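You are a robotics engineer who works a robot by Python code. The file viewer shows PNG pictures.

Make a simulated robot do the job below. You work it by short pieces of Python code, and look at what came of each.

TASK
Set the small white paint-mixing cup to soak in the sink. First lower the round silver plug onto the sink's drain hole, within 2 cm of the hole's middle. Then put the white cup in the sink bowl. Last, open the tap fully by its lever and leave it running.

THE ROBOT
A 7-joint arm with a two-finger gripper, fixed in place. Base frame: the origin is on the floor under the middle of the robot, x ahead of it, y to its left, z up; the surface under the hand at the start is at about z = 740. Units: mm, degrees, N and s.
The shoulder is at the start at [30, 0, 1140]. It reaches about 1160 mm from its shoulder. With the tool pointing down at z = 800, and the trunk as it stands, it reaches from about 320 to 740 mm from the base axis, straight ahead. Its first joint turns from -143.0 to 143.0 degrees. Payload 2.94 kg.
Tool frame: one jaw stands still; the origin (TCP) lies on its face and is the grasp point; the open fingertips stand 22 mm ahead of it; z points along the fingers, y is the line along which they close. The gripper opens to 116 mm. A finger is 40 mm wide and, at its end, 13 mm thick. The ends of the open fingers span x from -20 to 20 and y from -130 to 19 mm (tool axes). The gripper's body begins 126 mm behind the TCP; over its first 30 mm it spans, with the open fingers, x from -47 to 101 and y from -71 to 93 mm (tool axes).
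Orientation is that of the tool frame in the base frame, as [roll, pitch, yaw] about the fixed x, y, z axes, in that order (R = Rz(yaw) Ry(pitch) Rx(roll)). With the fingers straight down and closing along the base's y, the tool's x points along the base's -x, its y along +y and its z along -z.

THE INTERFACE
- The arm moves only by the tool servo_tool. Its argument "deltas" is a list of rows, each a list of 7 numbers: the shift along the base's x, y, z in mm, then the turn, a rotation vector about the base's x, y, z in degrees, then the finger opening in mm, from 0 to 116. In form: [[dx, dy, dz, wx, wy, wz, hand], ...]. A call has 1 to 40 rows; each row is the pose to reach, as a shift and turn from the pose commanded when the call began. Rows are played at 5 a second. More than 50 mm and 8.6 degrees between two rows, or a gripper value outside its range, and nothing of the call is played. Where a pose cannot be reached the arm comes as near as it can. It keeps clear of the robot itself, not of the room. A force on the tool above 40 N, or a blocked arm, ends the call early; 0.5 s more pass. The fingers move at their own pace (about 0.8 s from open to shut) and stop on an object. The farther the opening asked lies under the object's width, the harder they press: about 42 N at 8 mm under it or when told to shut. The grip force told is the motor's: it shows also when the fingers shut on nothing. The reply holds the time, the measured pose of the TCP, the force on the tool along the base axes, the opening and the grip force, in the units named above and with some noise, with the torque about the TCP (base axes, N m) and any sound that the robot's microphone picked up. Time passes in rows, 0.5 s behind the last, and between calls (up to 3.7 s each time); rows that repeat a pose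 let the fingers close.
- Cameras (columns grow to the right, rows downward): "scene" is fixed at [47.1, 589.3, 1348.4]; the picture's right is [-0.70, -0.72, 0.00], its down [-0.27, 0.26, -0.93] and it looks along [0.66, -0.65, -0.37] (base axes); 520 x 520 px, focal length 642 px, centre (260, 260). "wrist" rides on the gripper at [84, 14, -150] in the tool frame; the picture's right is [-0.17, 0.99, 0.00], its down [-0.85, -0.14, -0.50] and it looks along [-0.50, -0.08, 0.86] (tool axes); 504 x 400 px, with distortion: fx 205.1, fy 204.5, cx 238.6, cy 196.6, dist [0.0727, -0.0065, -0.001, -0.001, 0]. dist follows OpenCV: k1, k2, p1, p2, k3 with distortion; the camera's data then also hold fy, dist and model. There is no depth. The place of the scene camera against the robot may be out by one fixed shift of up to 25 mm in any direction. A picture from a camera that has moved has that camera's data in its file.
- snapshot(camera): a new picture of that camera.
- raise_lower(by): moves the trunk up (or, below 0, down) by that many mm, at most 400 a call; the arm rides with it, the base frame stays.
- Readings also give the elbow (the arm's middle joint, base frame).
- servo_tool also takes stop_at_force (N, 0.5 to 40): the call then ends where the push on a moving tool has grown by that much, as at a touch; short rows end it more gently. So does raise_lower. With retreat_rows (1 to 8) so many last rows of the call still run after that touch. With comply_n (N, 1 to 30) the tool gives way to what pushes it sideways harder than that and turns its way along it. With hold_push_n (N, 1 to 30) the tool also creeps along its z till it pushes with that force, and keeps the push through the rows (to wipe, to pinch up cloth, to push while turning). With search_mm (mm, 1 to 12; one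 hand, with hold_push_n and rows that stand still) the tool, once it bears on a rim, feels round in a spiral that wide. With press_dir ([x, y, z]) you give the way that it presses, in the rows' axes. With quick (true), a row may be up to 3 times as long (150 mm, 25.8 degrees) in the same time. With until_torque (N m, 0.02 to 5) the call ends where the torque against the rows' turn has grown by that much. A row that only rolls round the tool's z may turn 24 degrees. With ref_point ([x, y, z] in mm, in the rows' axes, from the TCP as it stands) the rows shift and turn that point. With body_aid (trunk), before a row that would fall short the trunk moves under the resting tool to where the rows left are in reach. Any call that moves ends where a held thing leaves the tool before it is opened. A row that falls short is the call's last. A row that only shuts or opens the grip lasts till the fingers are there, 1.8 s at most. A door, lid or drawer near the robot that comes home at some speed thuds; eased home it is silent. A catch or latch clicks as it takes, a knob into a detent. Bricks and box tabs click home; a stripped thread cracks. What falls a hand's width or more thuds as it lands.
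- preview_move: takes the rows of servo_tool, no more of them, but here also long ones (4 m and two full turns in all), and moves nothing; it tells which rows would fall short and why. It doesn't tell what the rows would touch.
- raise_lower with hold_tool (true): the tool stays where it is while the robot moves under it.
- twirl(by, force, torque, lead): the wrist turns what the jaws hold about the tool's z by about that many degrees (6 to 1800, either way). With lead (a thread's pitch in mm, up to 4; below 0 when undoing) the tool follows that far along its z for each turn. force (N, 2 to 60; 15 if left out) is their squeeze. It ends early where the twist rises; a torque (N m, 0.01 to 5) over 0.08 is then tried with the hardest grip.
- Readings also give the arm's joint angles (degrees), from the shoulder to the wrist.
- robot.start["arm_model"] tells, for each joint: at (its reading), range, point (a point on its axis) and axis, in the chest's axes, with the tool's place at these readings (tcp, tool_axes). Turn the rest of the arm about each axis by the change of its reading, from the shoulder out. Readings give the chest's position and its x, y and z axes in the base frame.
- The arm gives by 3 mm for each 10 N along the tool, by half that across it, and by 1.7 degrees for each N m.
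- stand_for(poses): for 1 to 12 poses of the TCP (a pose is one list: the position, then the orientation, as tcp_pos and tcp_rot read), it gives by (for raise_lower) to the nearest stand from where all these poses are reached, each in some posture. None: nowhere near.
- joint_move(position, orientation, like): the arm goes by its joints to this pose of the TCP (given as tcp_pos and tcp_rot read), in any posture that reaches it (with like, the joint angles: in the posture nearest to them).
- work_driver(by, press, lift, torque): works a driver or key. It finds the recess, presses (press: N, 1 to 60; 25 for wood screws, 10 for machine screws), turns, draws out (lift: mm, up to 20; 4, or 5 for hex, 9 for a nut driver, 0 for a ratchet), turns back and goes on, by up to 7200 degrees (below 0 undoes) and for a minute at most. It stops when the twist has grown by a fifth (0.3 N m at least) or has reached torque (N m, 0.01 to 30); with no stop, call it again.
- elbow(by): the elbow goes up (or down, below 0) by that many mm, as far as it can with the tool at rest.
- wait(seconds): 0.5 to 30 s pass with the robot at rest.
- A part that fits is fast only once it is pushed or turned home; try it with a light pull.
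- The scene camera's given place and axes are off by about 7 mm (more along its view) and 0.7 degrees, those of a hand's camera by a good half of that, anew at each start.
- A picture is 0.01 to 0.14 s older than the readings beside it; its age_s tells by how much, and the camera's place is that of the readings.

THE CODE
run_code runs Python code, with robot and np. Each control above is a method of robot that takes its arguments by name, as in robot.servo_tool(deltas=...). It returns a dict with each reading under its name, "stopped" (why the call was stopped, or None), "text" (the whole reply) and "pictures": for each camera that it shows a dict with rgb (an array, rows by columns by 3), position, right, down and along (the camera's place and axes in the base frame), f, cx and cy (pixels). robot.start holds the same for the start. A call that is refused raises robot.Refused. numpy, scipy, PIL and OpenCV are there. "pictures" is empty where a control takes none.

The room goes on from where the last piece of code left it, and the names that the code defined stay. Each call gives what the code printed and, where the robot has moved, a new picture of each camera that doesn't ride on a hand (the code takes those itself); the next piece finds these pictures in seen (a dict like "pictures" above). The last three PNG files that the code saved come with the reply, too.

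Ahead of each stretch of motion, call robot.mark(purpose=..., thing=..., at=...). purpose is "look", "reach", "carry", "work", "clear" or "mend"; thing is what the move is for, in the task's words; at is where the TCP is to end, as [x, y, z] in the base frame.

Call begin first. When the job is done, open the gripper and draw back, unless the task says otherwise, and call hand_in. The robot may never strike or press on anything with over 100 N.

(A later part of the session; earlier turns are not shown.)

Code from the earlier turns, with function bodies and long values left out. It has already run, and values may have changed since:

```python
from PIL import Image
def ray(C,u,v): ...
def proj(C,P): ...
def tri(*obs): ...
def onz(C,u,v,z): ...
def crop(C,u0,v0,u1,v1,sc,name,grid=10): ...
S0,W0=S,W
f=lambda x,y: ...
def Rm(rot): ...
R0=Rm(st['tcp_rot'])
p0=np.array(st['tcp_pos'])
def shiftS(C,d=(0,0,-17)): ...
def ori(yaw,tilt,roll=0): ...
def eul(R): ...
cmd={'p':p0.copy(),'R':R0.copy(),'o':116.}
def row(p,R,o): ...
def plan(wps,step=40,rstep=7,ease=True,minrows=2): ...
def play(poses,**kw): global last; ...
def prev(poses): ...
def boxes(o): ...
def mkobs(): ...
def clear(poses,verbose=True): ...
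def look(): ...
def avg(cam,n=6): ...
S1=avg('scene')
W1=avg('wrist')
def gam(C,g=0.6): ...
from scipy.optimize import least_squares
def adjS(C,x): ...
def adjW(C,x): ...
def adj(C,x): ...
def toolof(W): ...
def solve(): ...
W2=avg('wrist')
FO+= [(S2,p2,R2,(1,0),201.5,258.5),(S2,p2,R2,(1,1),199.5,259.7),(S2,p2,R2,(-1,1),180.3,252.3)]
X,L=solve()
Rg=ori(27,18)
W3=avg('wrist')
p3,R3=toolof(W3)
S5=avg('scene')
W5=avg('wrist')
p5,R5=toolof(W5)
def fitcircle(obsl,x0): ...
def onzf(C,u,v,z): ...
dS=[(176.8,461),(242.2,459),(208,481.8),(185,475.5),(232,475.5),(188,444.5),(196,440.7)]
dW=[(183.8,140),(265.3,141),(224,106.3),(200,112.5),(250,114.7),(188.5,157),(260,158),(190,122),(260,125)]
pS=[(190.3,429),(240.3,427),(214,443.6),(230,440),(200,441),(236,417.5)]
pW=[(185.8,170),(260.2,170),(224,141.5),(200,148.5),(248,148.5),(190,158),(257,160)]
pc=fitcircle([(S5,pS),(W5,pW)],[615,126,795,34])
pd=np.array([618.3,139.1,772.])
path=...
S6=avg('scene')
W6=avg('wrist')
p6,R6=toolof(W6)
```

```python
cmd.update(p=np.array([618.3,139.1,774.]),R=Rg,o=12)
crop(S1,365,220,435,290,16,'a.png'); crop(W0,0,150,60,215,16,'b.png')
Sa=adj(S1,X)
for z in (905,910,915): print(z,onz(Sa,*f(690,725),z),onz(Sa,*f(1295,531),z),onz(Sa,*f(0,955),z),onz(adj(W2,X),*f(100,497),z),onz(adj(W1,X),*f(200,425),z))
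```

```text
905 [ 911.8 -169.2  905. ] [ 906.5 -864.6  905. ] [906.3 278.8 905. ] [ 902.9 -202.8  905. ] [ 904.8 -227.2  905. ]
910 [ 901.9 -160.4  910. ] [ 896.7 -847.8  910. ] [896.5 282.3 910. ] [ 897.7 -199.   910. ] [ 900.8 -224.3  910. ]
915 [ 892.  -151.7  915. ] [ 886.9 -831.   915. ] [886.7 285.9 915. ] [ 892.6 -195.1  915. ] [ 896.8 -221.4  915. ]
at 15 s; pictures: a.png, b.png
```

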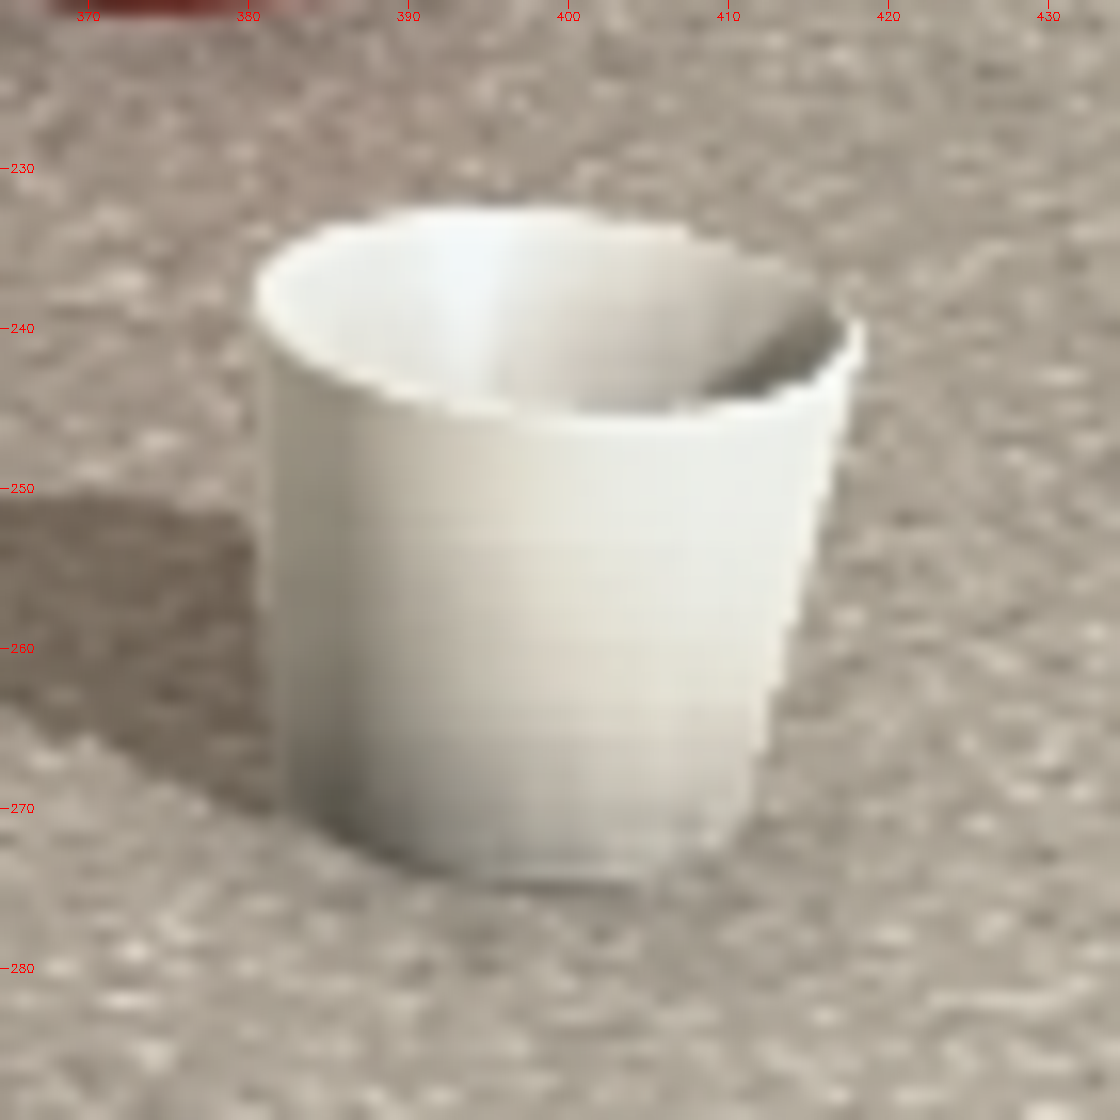

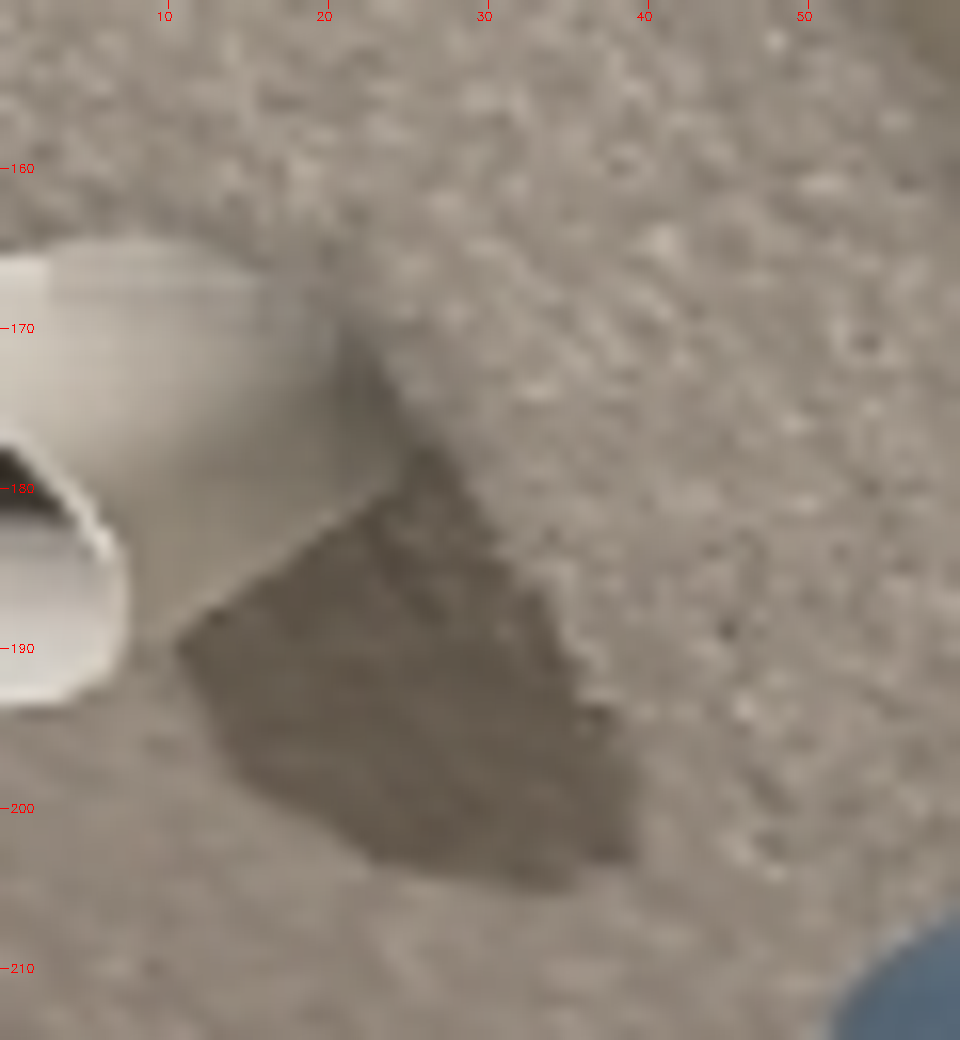

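```python
cS=[(380.3,238),(418.7,241),(396,232.3),(403,246.3),(386,243),(413,245),(408,234),(386,233.5)]
cW=[(0,176),(7.5,187),(0,193.7),(5.5,192),(5,181)]
cc=fitcircle([(S1,cS),(W0,cW)],[610,-285,970,31])
for z in (908,911): print(onz(Sa,398.5,274.6,z),onz(Sa,382,267,z+3),onz(Sa,411.5,269,z+3))
```

```text
[ 607.3 -272.7  966.3   32. ] rms 0.63
[ 597.  -264.8  908. ] [ 631.1 -265.5  911. ] [ 591.7 -294.8  911. ]
[ 593.2 -258.9  911. ] [ 627.1 -259.5  914. ] [ 588.  -288.6  914. ]
at 15 s; pictures: none, as the robot has not moved
```

```python
S0a,W0a=adj(S0,X),adj(W0,X)
for n,a,b in [('tip',(203,53),(78,198)),('pad far',(194.5,43),(83.5,207)),('pad near',(178.5,11),(79.5,227.5))]:
    P,e=tri((S0a,*a),(W0a,*b));print(n,(R0.T@(P-p0)).round(1),e)
def ontoolx(W,p,R,u,v,x):
    o,d=ray(adj(W,X),u,v);o=R.T@(o-p);d=R.T@d;return (o+d*(x-o[0])/d[0]).round(1)
print('116',ontoolx(W0,p0,R0,83.5,207,17),ontoolx(W0,p0,R0,79.5,227.5,17))
print('37',ontoolx(W3,p3,R3,183,185.5,17),ontoolx(W3,p3,R3,169.5,207.5,17))
print('19',ontoolx(W5,p5,R5,204,185,17),ontoolx(W5,p5,R5,186.5,206.5,17))
cup=np.array([608,-275,966.])
Rc=ori(0,8)
pc_=cup-Rc@np.array([0,-37,-10]);print(pc_)
prec=pc_-Rc[:,2]*70
sv=dict(cmd)
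rel=cmd['p']+Rg@[0,2,0]+[0,0,1]
cmd.update(p=rel,o=36)
path=plan([([604,132,825],Rg,40),([590,20,955],ori(17,14),60),([592,-140,1040],ori(5,10),84),(prec,Rc,84)],step=44)
cmd.update(sv)
clear(path);prev(path+[(pc_,Rc,84)])
for q in path: print(q[0].round(),round(q[2]))
```

```text
tip [  18.9 -125.2   -0.9] [0.5, 0.5]
pad far [  14.8 -118.2   -9.4] [1.1, 1.1]
pad near [  14.2 -102.5  -36.9] [0.8, 0.8]
116 [  17.  -112.2  -14.5] [ 17.  -96.5 -41.8]
37 [ 17.  -40.7  -1.5] [ 17.  -42.6 -32.8]
19 [ 17.  -23.1  -6.2] [ 17.  -30.7 -34.6]
[ 609.39173101 -238.          956.09731931]
{'riser': (162, 'body', 0), 'arc': (57, 'body2', 6), 'spout': (48, 'body2', 5), 'lever': (172, 'body2', 0), 'hub': (163, 'body2', 0), 'wall': (238, 'mov', 0), 'sink': (23, 'mov', 0)}
16 every row is in reach
[612. 139. 792.] 37
[605. 133. 822.] 40
[600. 119. 854.] 43
[595.  97. 885.] 48
[592.  69. 914.] 52
[590.  39. 940.] 57
[590.  10. 963.] 62
[590. -21. 986.] 68
[ 591.  -54. 1009.] 74
[ 591.  -88. 1028.] 80
[ 592. -124. 1039.] 84
[ 593. -159. 1040.] 84
[ 596. -196. 1036.] 84
[ 598. -225. 1030.] 84
[ 600. -238. 1025.] 84
at 15 s; pictures: scene
```

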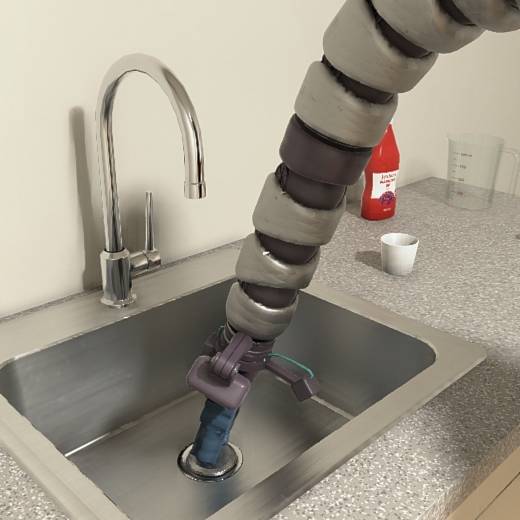

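```python
pc_=cup-Rc@np.array([0,-37,-18]);prec=pc_-Rc[:,2]*70
robot.mark(purpose='clear',thing='round silver plug',at=rel.round().tolist())
r=play([(cmd['p'],Rg,34)])
robot.mark(purpose='reach',thing='small white paint-mixing cup',at=pc_.round().tolist())
path=plan([([606,139,815],Rg,36),([590,20,955],ori(17,14),60),([592,-140,1032],ori(5,10),84),(prec,Rc,84)],step=44)
clear(path)
r=play(path)
S7=avg('scene');W7=avg('wrist');p7,R7=toolof(W7);print(cmd['p'],p7,eul(R7))
crop(gam(S7,.8),150,400,280,500,8,'a.png'); crop(gam(S7,.8),340,180,460,290,10,'b.png');crop(W7,100,80,300,260,7,'c.png')
```

```text
time: 15.6
tcp_pos: [618.9, 139.1, 774.3]
tcp_rot: [179.8, 18.1, -152.8]
wrist_force: [0.2, 0.1, -0.2]
mean force: [-0.28, 0.05, 0.24]
moment: [-0.04, 0.0, -0.01]
opening: 33.8
grip_force: 0.1
joint angles: [-36.5, 25.5, 24.1, 19.6, 13.3, 2.3, -52.3]
elbow: [450.0, 67.6, 1273.4]
joints allow a turn about the tool's z of: [300.0, -120.0]
trunk travel left (down, up): [-319.0, 171.0]
chest position: [2.4, 0.4, 1224.1]
chest axes: [[1.0, 0.0, -0.0021], [0.0, 1.0, -0.0006], [0.0021, 0.0006, 1.0]]
{'riser': (162, 'body', 0), 'arc': (57, 'body2', 6), 'spout': (45, 'wrist', 2), 'lever': (172, 'body2', 0), 'hub': (162, 'body2', 0), 'wall': (238, 'mov', 0), 'sink': (22, 'mov', 0)}
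time: 19.7
tcp_pos: [600.2, -239.3, 1018.6]
tcp_rot: [-180.0, 8.1, -180.0]
wrist_force: [-0.5, 0.1, -0.2]
moment: [-0.01, -0.03, 0.01]
opening: 83.2
grip_force: 0.1
joint angles: [27.2, 16.9, -2.6, 19.4, 9.2, 14.7, -29.0]
elbow: [405.7, -167.8, 1478.7]
joints allow a turn about the tool's z of: [200.0, -150.0]
trunk travel left (down, up): [-319.0, 171.0]
chest position: [2.1, -0.7, 1224.9]
chest axes: [[1.0, 0.0, -0.002], [0.0, 1.0, 0.001], [0.002, -0.001, 1.0]]
[ 600.76299875 -238.         1017.49393957] [ 600.09073927 -239.04449703 1017.14440552] [-179.81, 7.99, 179.97]
at 20 s; pictures: scene, a.png, b.png, c.png
```

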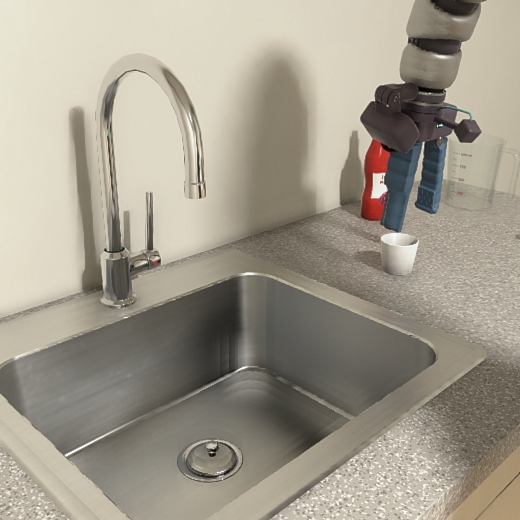

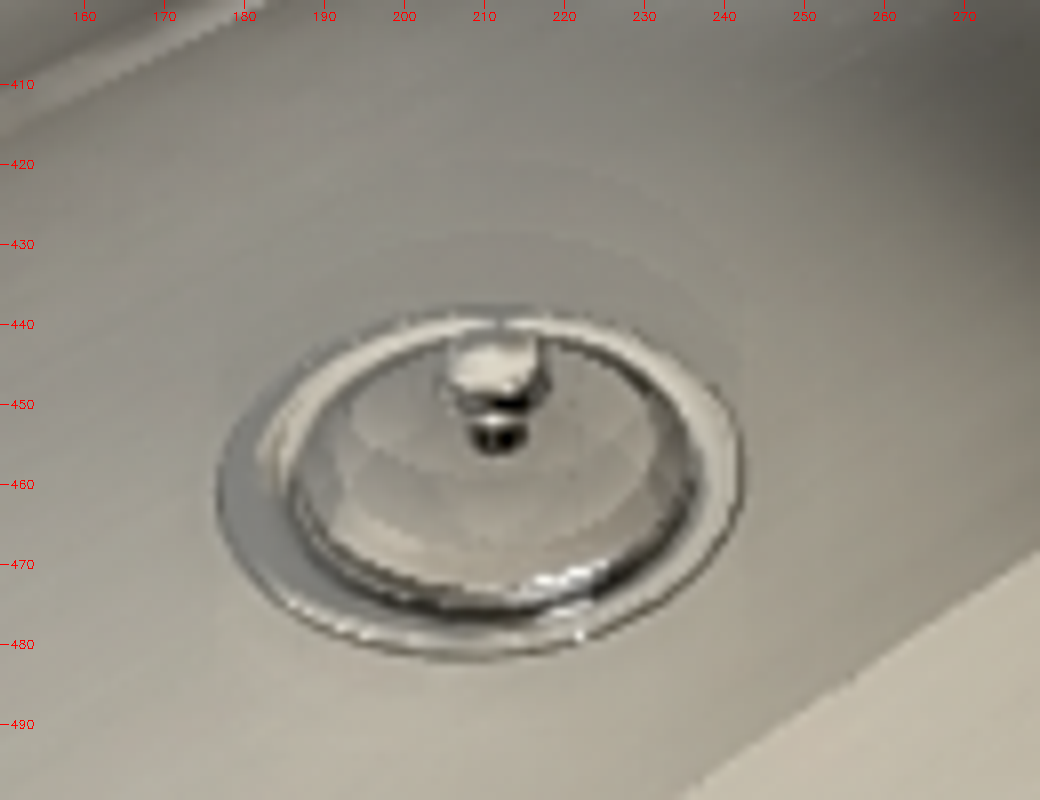

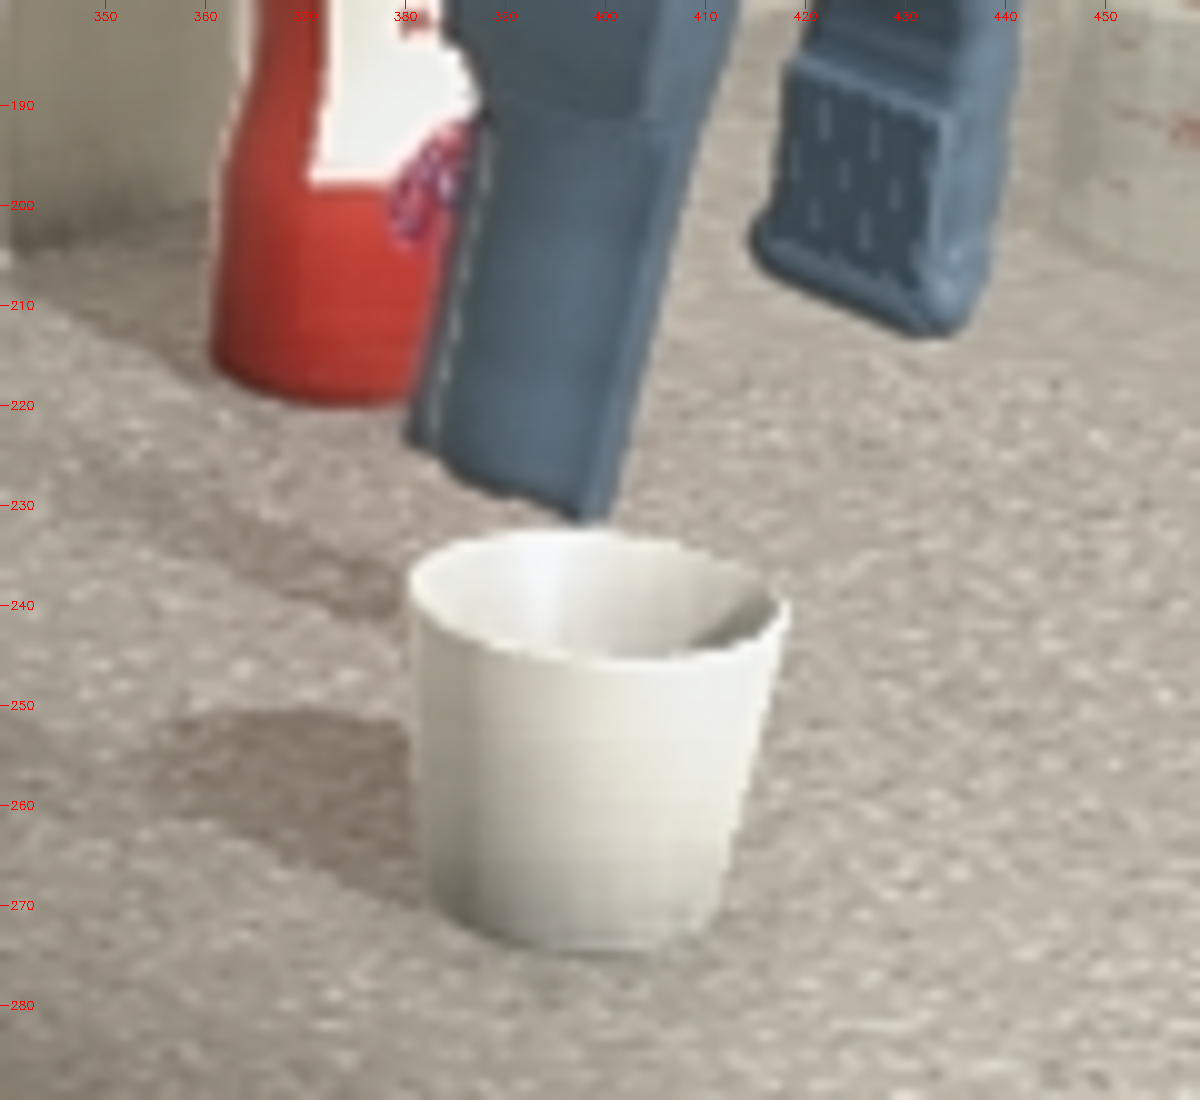

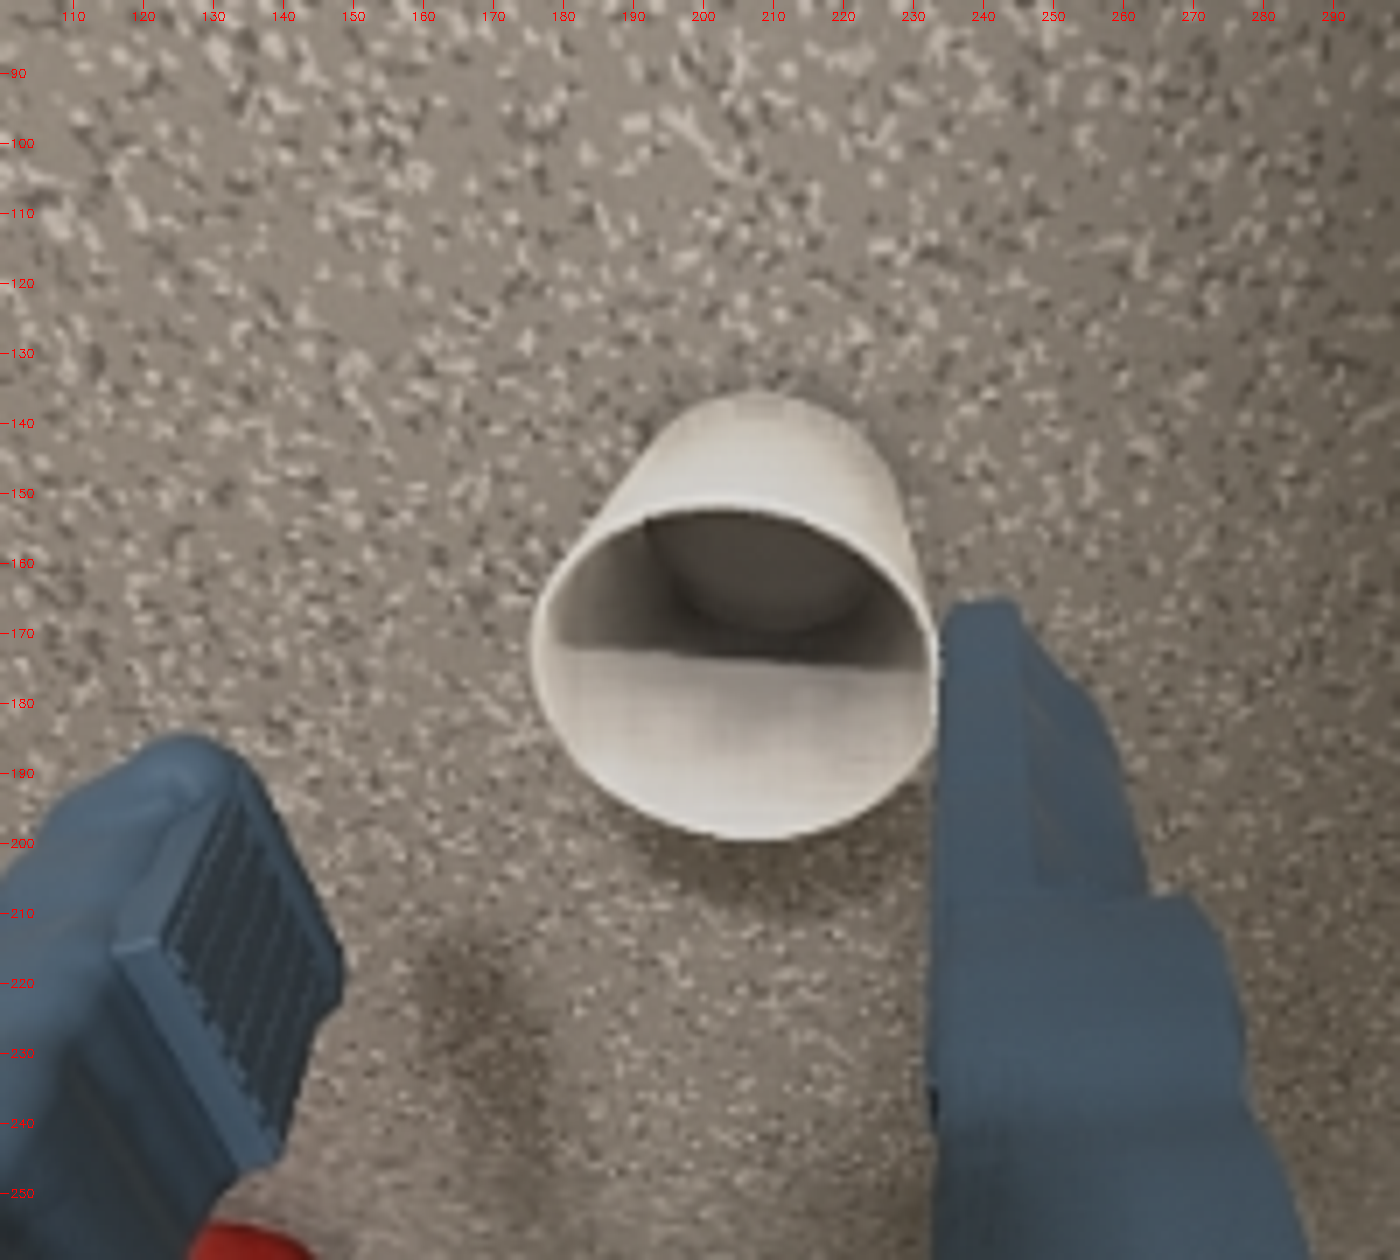

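```python
FO+=[(S7,p7,R7,(1,1),397.5,232.3),(S7,p7,R7,(1,0),400.5,231.3),(S7,p7,R7,(-1,1),379.7,223.8),(S5,p5,R5,(-1,1),192.5,422.3)]
X,L=solve()
cW7=[(175.3,172),(202,150.5),(208,199.7),(183,188),(184,156.5),(222,156),(228,191.5),(231.5,167)]
cc=fitcircle([(S1,cS),(W7,cW7)],[610,-275,966,31]);print(R7.T@(cc[:3]-p7))
```

```text
cost 10.065242747211444 S [ 15.51  -4.05 -11.25   0.29   0.8   -0.04] W [-1.03 -2.72  2.09  0.01  0.46 -0.18] finger [17.7  8.4 21.4  0.2]
knob [845.8 -31.9 936.4] [1.2 1.  1.5]
disc [845.5 -32.6 918.4] [1.2 1.  1.6]
ltip [ 828.    63.2 1067.5] [1.  1.2 1.2]
red [811.2  71.  962. ] [1.1 1.2 1.3]
collar [828.4 129.7 995.5] [1.1 1.3 1.3]
drain [621.3 130.8 738.6] [3.1 2.8 4. ]
spout [ 638.5  127.9 1133.1] [2.  1.9 1.6]
[ 609.4 -274.2  964.8   31.1] rms 0.86
[ -1.92388992 -34.95158948  53.28800354]
at 20 s; pictures: none, as the robot has not moved
```

```python
cup=cc[:3].copy()
pc_=cup-Rc@np.array([0,-34,-17]);print(pc_)
robot.mark(purpose='reach',thing='small white paint-mixing cup',at=pc_.round().tolist())
path=plan([(pc_-Rc[:,2]*38+[0,3,0],Rc,84),(pc_,Rc,80)],step=25)
r=play(path+[(pc_,Rc,80),(pc_,Rc,56)])
S8=avg('scene');W8=avg('wrist');p8,R8=toolof(W8);print(cmd['p'],p8,eul(R8))
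crop(gam(S8,.8),340,180,460,290,10,'b.png');crop(W8,100,100,300,280,7,'c.png')
```

```text
[ 611.73458571 -240.17650409  947.91921418]
time: 22.5
tcp_pos: [611.4, -240.8, 949.0]
tcp_rot: [179.9, 8.3, -180.0]
wrist_force: [-0.4, 0.3, -0.1]
mean force: [-0.12, -0.18, -0.04]
moment: [0.0, -0.03, 0.0]
opening: 58.7
grip_force: 14.8
joint angles: [26.5, 19.9, -2.0, 18.7, 8.6, 12.8, -29.4]
elbow: [430.3, -178.1, 1422.5]
joints allow a turn about the tool's z of: [200.0, -140.0]
trunk travel left (down, up): [-319.0, 171.0]
chest position: [2.3, -0.9, 1224.9]
chest axes: [[1.0, 0.0, -0.0021], [0.0, 1.0, 0.0011], [0.0021, -0.0011, 1.0]]
[ 611.73458571 -240.17650409  947.91921418] [ 610.34268132 -242.61701962  947.69218653] [179.94, 8.0, -179.99]
at 22 s; pictures: scene, b.png, c.png
```

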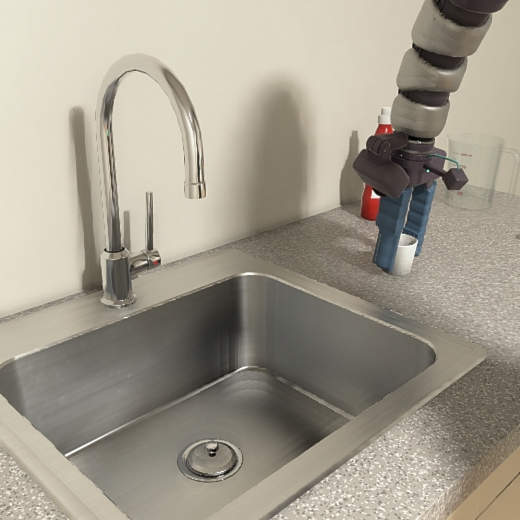

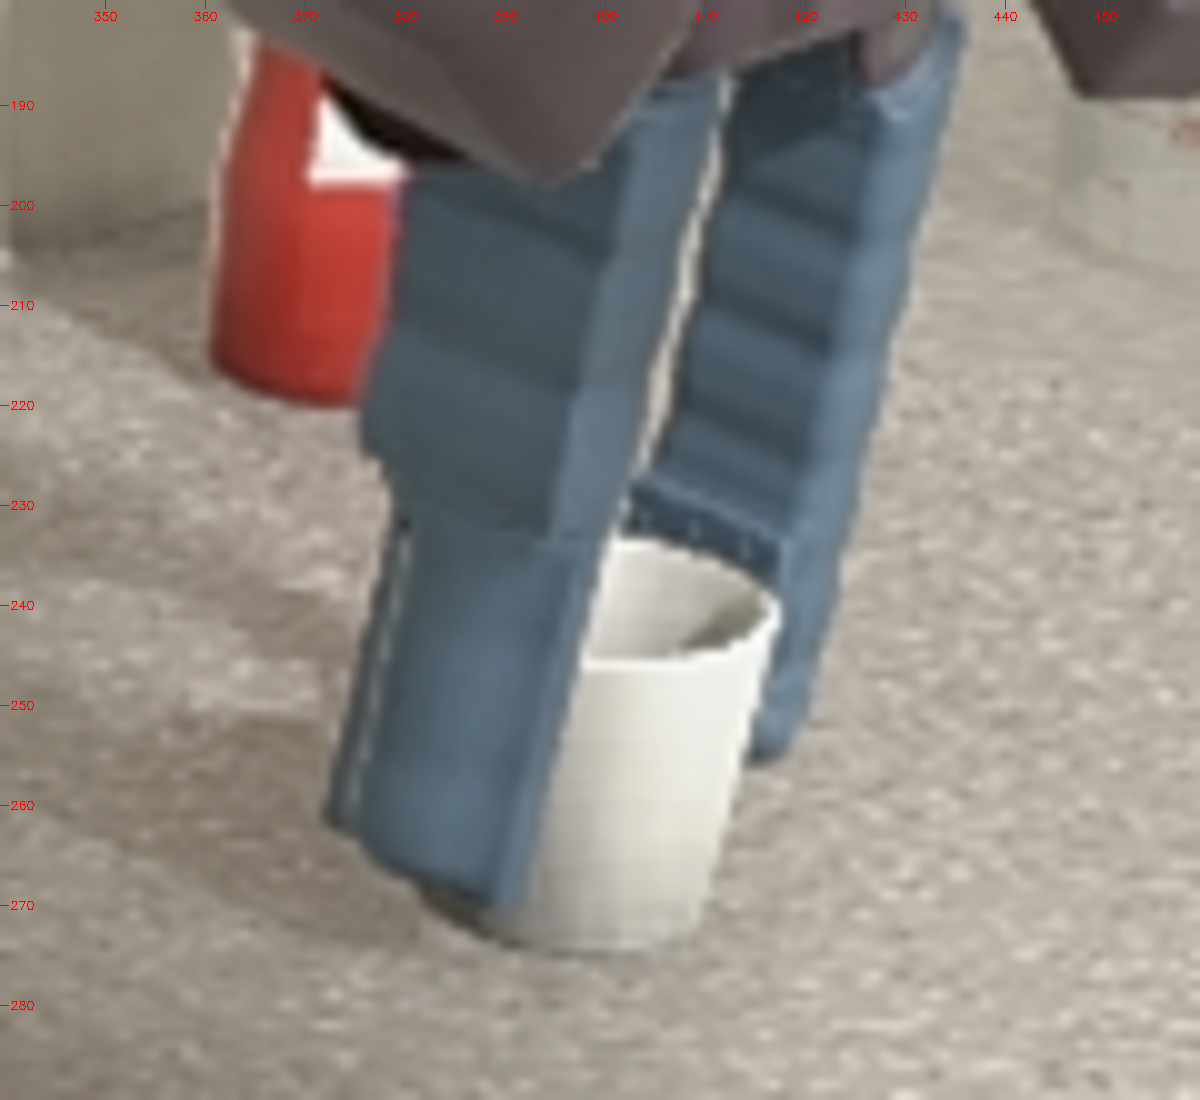

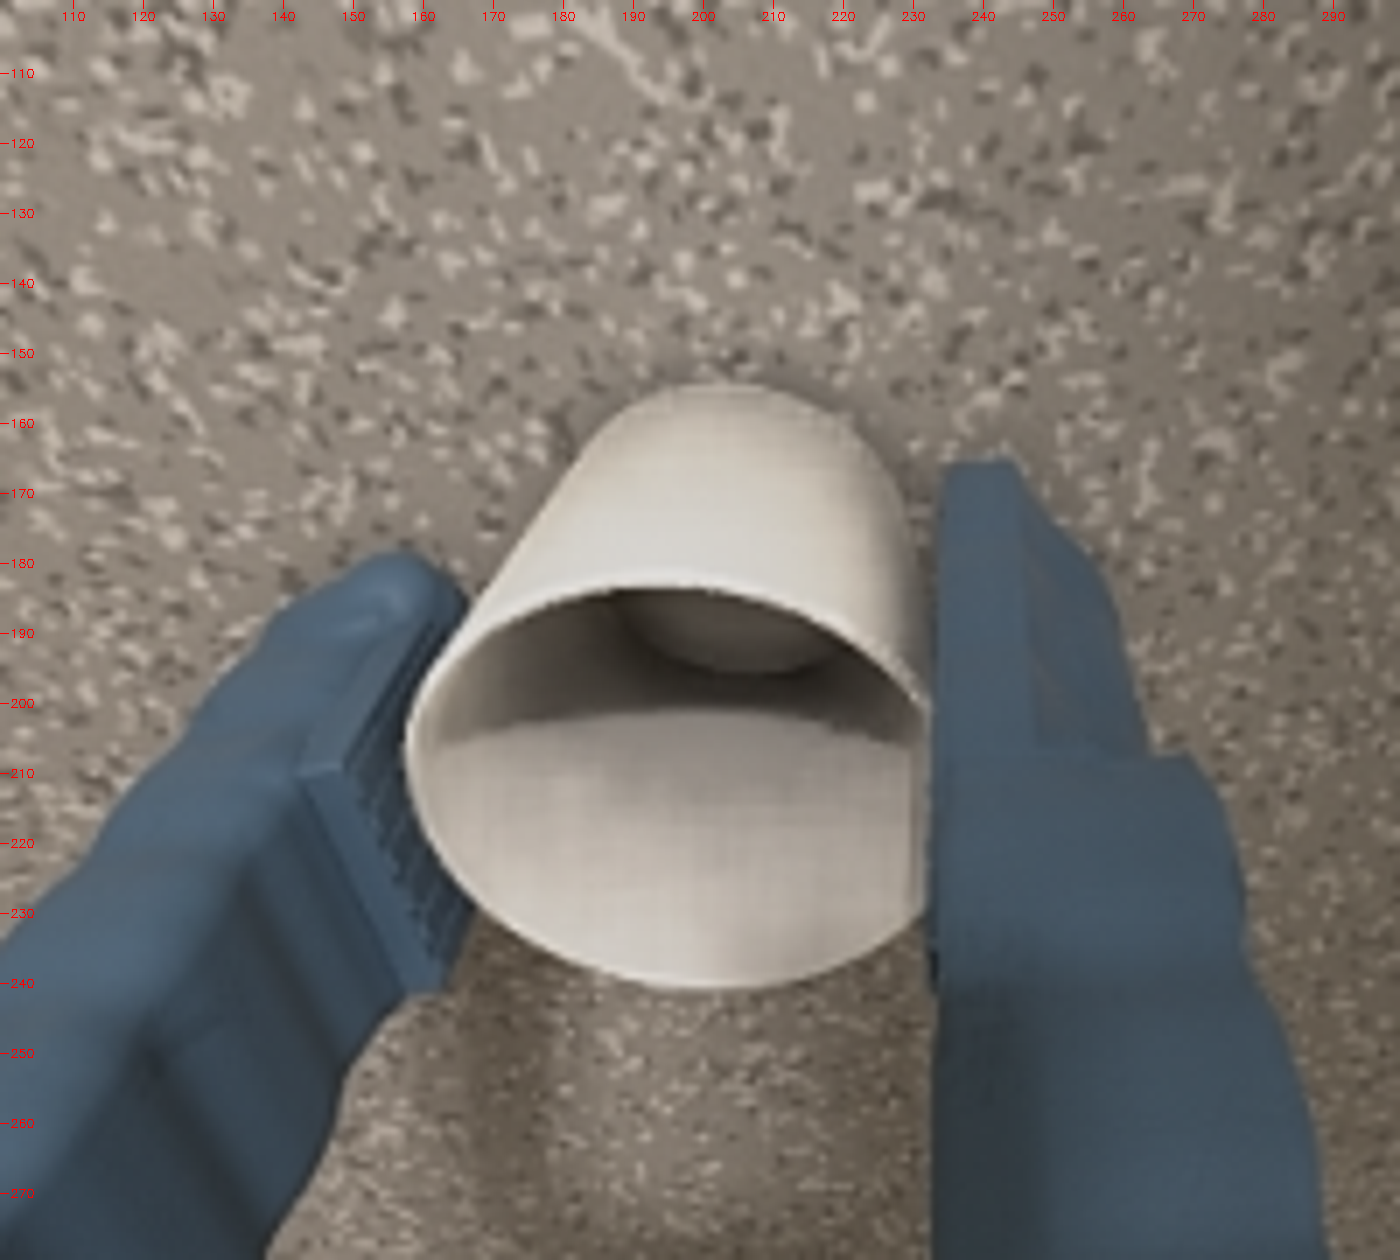

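```python
Rp=ori(12,8);pp=np.array([572,42,780.])
path=plan([([606,-232,982],Rc,56),([578,-110,1000],ori(5,8),56),([560,5,945],ori(10,8),56),(pp+[-2,0,18],Rp,56)],step=38)
clear(path);prev(path+[(pp,Rp,56)]);clear([(pp,Rp,80)])
for q in path: print(q[0].round(),round(q[2]))
```

```text
{'riser': (214, 'body2', 14), 'arc': (61, 'body2', 9), 'spout': (54, 'body2', 9), 'lever': (219, 'body2', 14), 'hub': (211, 'body2', 14), 'wall': (255, 'body2', 0), 'sink': (24, 'mov', 0)}
16 every row is in reach
{'riser': (212, 'body2', 0), 'arc': (81, 'wrist', 0), 'spout': (63, 'wrist', 0), 'lever': (220, 'body2', 0), 'hub': (210, 'body2', 0), 'wall': (277, 'body2', 0), 'sink': (13, 'fix', 0)}
[ 609. -238.  966.] 56
[ 605. -229.  984.] 56
[ 597. -204.  992.] 56
[ 589. -169.  997.] 56
[ 582. -130. 1000.] 56
[576. -97. 999.] 56
[569. -63. 990.] 56
[564. -29. 974.] 56
[560.  -3. 955.] 56
[560.  11. 935.] 56
[561.  23. 909.] 56
[562.  33. 878.] 56
[565.  39. 842.] 56
[568.  42. 812.] 56
[570.  42. 798.] 56
at 22 s; pictures: scene
```

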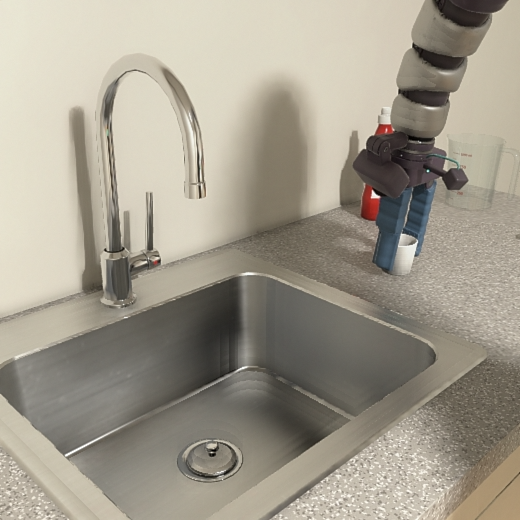

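```python
robot.mark(purpose='carry',thing='small white paint-mixing cup',at=pp.round().tolist())
r=play(path)
if not r['stopped'] and r['opening']>57:
    r=play([([572,42,z],Rp,56) for z in [793,789]+list(np.arange(786,769,-2.5))],stop_at_force=3)
S9=avg('scene');W9=avg('wrist');p9,R9=toolof(W9);print(cmd['p'],p9,eul(R9))
crop(gam(S9,.8),230,360,360,480,9,'b.png');Image.fromarray(W9['rgb']).resize((1512,1200),Image.LANCZOS).save('w.png')
```

```text
time: 26.6
tcp_pos: [569.8, 41.9, 798.9]
tcp_rot: [179.7, 8.0, -168.1]
wrist_force: [-0.5, 0.1, 0.1]
moment: [0.0, -0.01, -0.01]
opening: 58.7
grip_force: 14.4
joint angles: [-2.2, 23.2, -1.6, 23.7, 16.9, 2.5, -23.3]
elbow: [471.0, 33.2, 1316.4]
joints allow a turn about the tool's z of: [210.0, -180.0]
trunk travel left (down, up): [-319.0, 171.0]
chest position: [2.0, 0.9, 1225.0]
chest axes: [[1.0, 0.0, -0.0021], [0.0, 1.0, 0.0], [0.0021, 0.0, 1.0]]
time: 28.8
tcp_pos: [572.7, 42.0, 779.4]
tcp_rot: [179.7, 8.0, -168.2]
wrist_force: [-0.6, 0.3, 1.3]
moment: [-0.02, 0.02, 0.0]
opening: 58.7
grip_force: 15.0
joint angles: [-2.2, 24.3, -1.4, 23.1, 16.5, 2.3, -23.0]
elbow: [470.6, 31.8, 1298.1]
joints allow a turn about the tool's z of: [210.0, -180.0]
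trunk travel left (down, up): [-319.0, 171.0]
chest position: [1.9, 1.0, 1225.0]
chest axes: [[1.0, 0.0, -0.0021], [0.0, 1.0, -0.0002], [0.0021, 0.0002, 1.0]]
stopped in row 8: the force on the tool changed by as much as was asked; the commanded pose now lies on the row's line, as far along as the tool got
[572.7  42.  779.4] [570.39170697  42.49100034 778.00827006] [179.89, 7.96, -168.18]
at 29 s; pictures: scene, b.png, w.png
```

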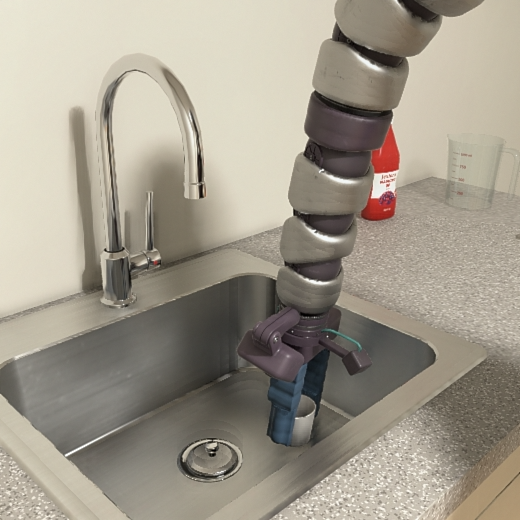

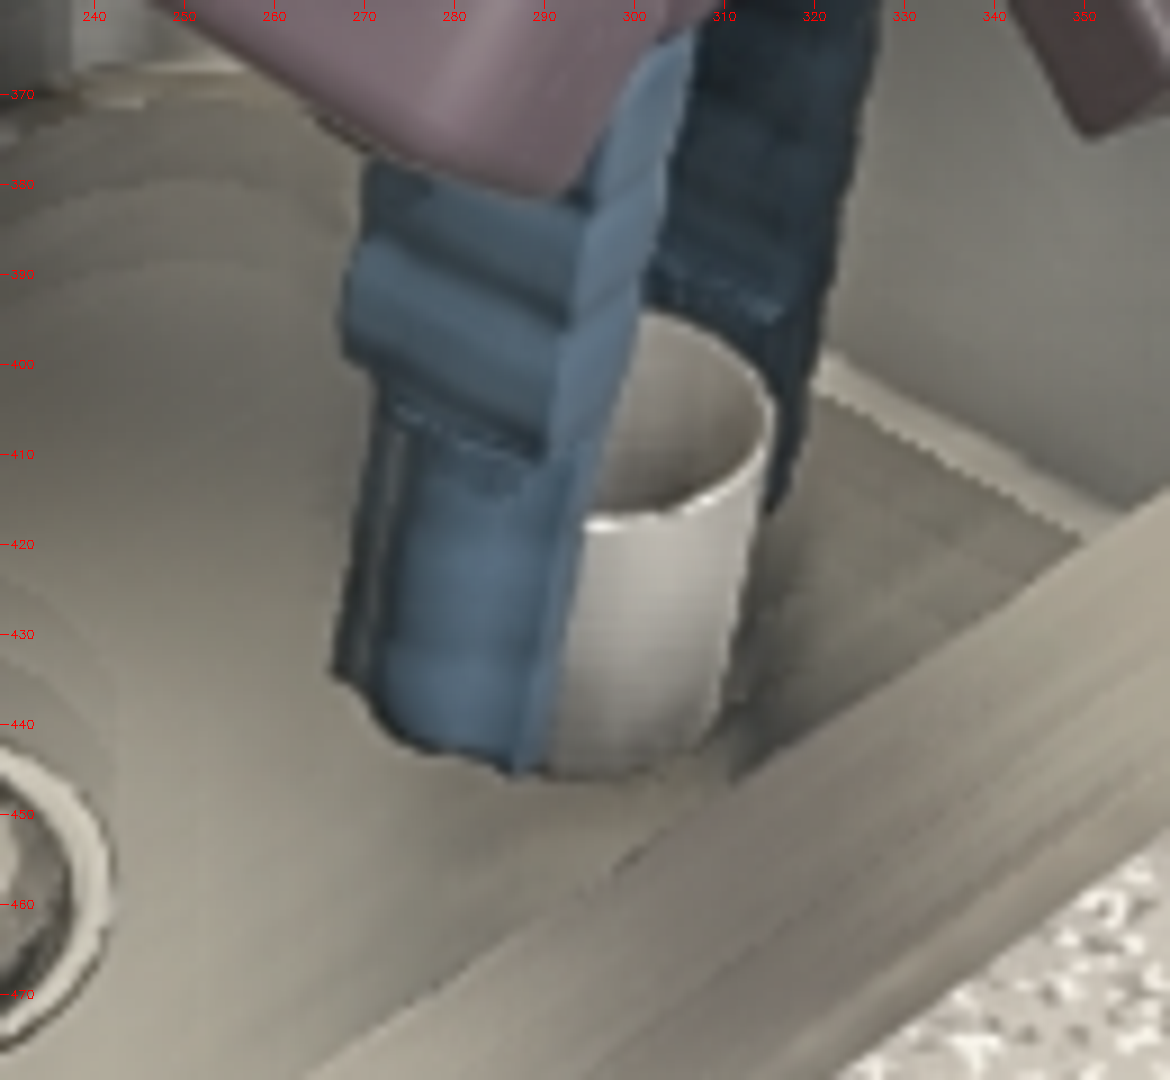

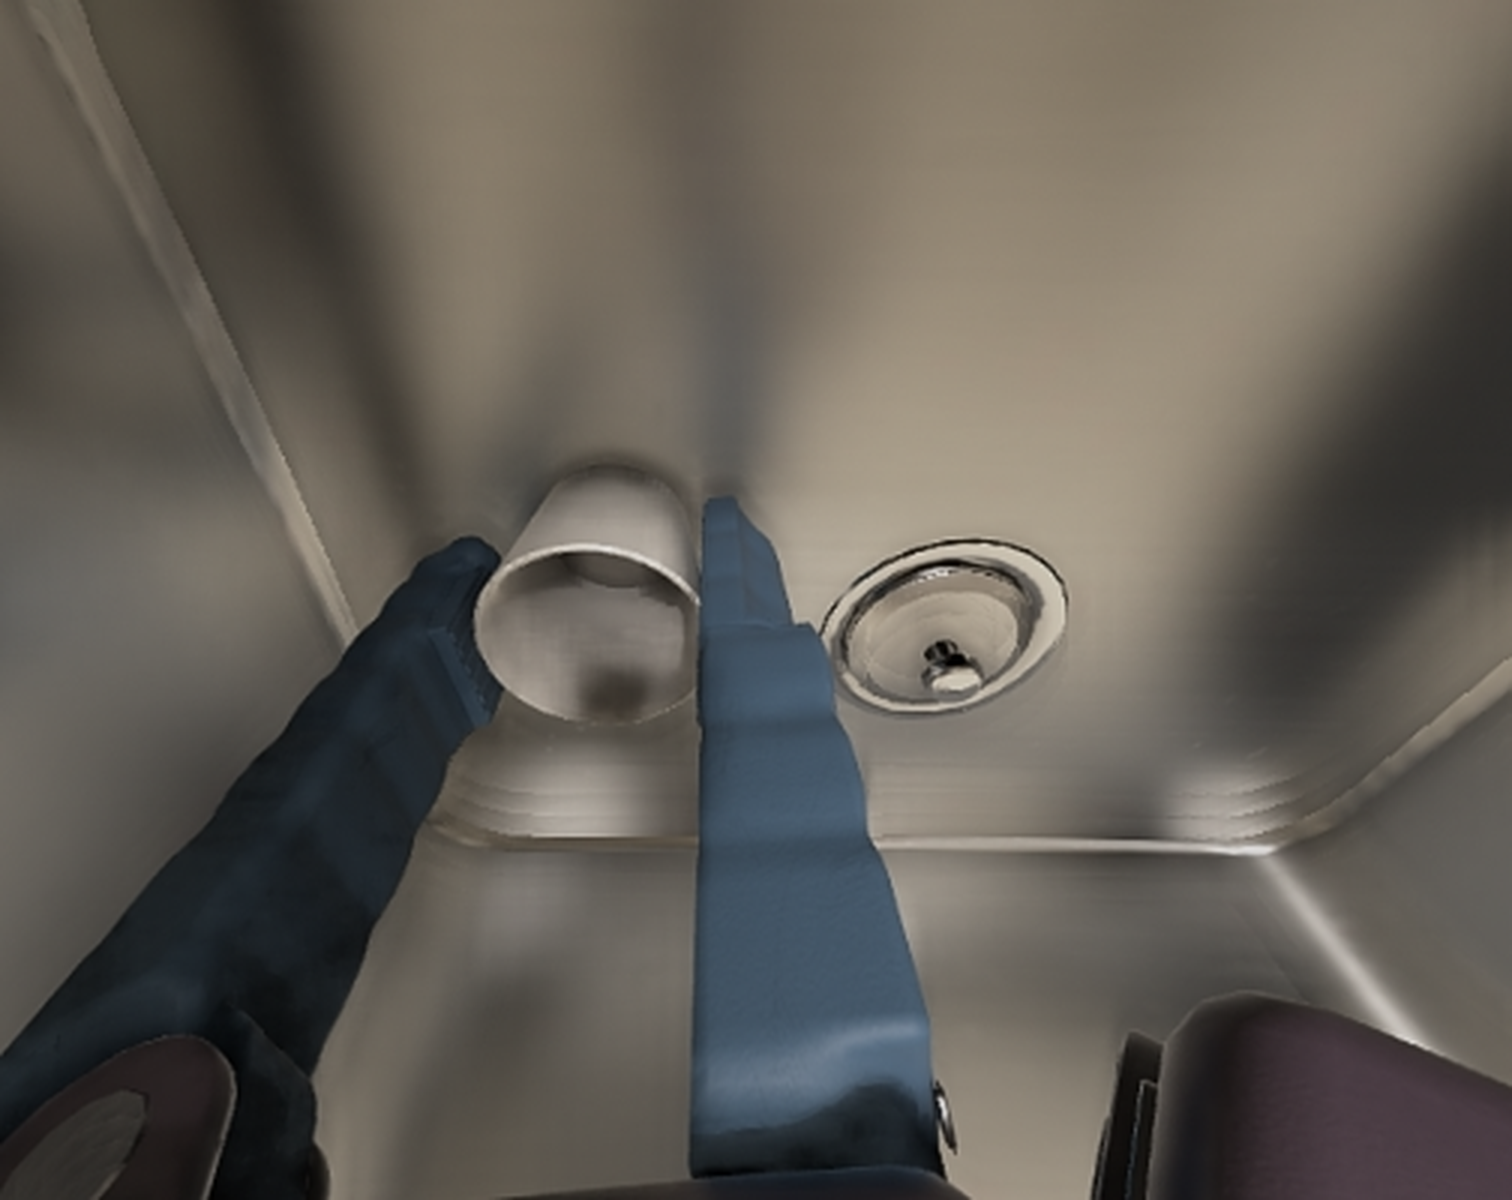

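```python
cmd.update(p=np.array([572,42,778.8]),R=Rp,o=56)
def boxes(o):
    return {'fix':([-20,0,-30],[20,19,22]),'fix2':([-22,0,-126],[22,35,-28]),'mov':([-20,-o-22,-60],[20,-o*.8,16]),'mov2':([-22,-o*.6-35,-126],[22,0,-60]),
    'purple':([-47,30,-185],[47,93,-126]),'brk':([-22,20,-220],[22,88,-170]),'cam':([30,-8,-185],[108,38,-126]),'core':([-38,-71,-205],[38,38,-126]),'wrist':([-52,-52,-380],[52,52,-205])}
obs=mkobs()+[('stream',[638.5,128,z],6) for z in np.arange(900,1115,10)]
lv=lambda z:np.array([828,70.5-(z-978)*7.3/90,z])
for yaw in (15,22,30):
  for tilt in (45,55,65,75):
    R=ori(yaw,tilt);p=lv(1048)-R@np.array([0,-13,3])
    print(yaw,tilt,robot.stand_for(poses=[[*p,*eul(R)],[*(p+[0,-55,-20]),*eul(R)]])['text'],end=' ');clear([(p,R,60)])
crop(W2,300,160,440,350,7,'a.png')
```

```text
15 45 by: 0.0 {'riser': (15, 'fix2', 0), 'arc': (-8, 'brk', 0), 'spout': (-8, 'purple', 0), 'lever': (2, 'fix', 0), 'hub': (40, 'fix', 0), 'stream': (21, 'purple', 0), 'wall': (29, 'mov', 0), 'sink': (103, 'fix', 0)}
15 55 by: 0.0 {'riser': (18, 'fix', 0), 'arc': (-3, 'brk', 0), 'spout': (-8, 'purple', 0), 'lever': (2, 'fix', 0), 'hub': (40, 'fix', 0), 'stream': (-2, 'purple', 0), 'wall': (30, 'mov', 0), 'sink': (104, 'fix', 0)}
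15 65 by: 0.0 {'riser': (18, 'fix', 0), 'arc': (-1, 'purple', 0), 'spout': (-8, 'purple', 0), 'lever': (3, 'fix', 0), 'hub': (41, 'fix', 0), 'stream': (-2, 'purple', 0), 'wall': (32, 'mov', 0), 'sink': (105, 'fix', 0)}
15 75 by: 0.0 {'riser': (18, 'fix', 0), 'arc': (6, 'purple', 0), 'spout': (-8, 'purple', 0), 'lever': (3, 'fix', 0), 'hub': (43, 'fix', 0), 'stream': (-2, 'purple', 0), 'wall': (34, 'mov', 0), 'sink': (107, 'fix', 0)}
22 45 by: 0.0 {'riser': (15, 'fix', 0), 'arc': (11, 'brk', 0), 'spout': (11, 'purple', 0), 'lever': (2, 'fix', 0), 'hub': (40, 'fix', 0), 'stream': (23, 'purple', 0), 'wall': (22, 'mov', 0), 'sink': (103, 'fix', 0)}
22 55 by: 0.0 {'riser': (15, 'fix', 0), 'arc': (12, 'purple', 0), 'spout': (11, 'purple', 0), 'lever': (2, 'fix', 0), 'hub': (40, 'fix', 0), 'stream': (18, 'purple', 0), 'wall': (23, 'mov', 0), 'sink': (104, 'fix', 0)}
22 65 by: 0.0 {'riser': (15, 'fix', 0), 'arc': (12, 'purple', 0), 'spout': (11, 'purple', 0), 'lever': (3, 'fix', 0), 'hub': (41, 'fix', 0), 'stream': (18, 'purple', 0), 'wall': (24, 'mov', 0), 'sink': (105, 'fix', 0)}
22 75 by: 0.0 {'riser': (15, 'fix', 0), 'arc': (21, 'purple', 0), 'spout': (11, 'purple', 0), 'lever': (3, 'fix', 0), 'hub': (43, 'fix', 0), 'stream': (18, 'purple', 0), 'wall': (27, 'mov', 0), 'sink': (107, 'fix', 0)}
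30 45 by: 0.0 {'riser': (12, 'fix', 0), 'arc': (21, 'purple', 0), 'spout': (31, 'purple', 0), 'lever': (2, 'fix', 0), 'hub': (40, 'fix', 0), 'stream': (38, 'purple', 0), 'wall': (14, 'mov', 0), 'sink': (103, 'fix', 0)}
30 55 by: 0.0 {'riser': (12, 'fix', 0), 'arc': (28, 'purple', 0), 'spout': (31, 'purple', 0), 'lever': (2, 'fix', 0), 'hub': (40, 'fix', 0), 'stream': (37, 'purple', 0), 'wall': (15, 'mov', 0), 'sink': (104, 'fix', 0)}
30 65 by: 0.0 {'riser': (12, 'fix', 0), 'arc': (32, 'purple', 0), 'spout': (31, 'purple', 0), 'lever': (3, 'fix', 0), 'hub': (41, 'fix', 0), 'stream': (37, 'purple', 0), 'wall': (17, 'mov', 0), 'sink': (105, 'fix', 0)}
30 75 by: 0.0 {'riser': (13, 'fix', 0), 'arc': (40, 'purple', 0), 'spout': (31, 'purple', 0), 'lever': (3, 'fix', 0), 'hub': (43, 'fix', 0), 'stream': (37, 'purple', 0), 'wall': (19, 'mov', 0), 'sink': (102, 'cam', 0)}
at 29 s; pictures: scene, a.png
```

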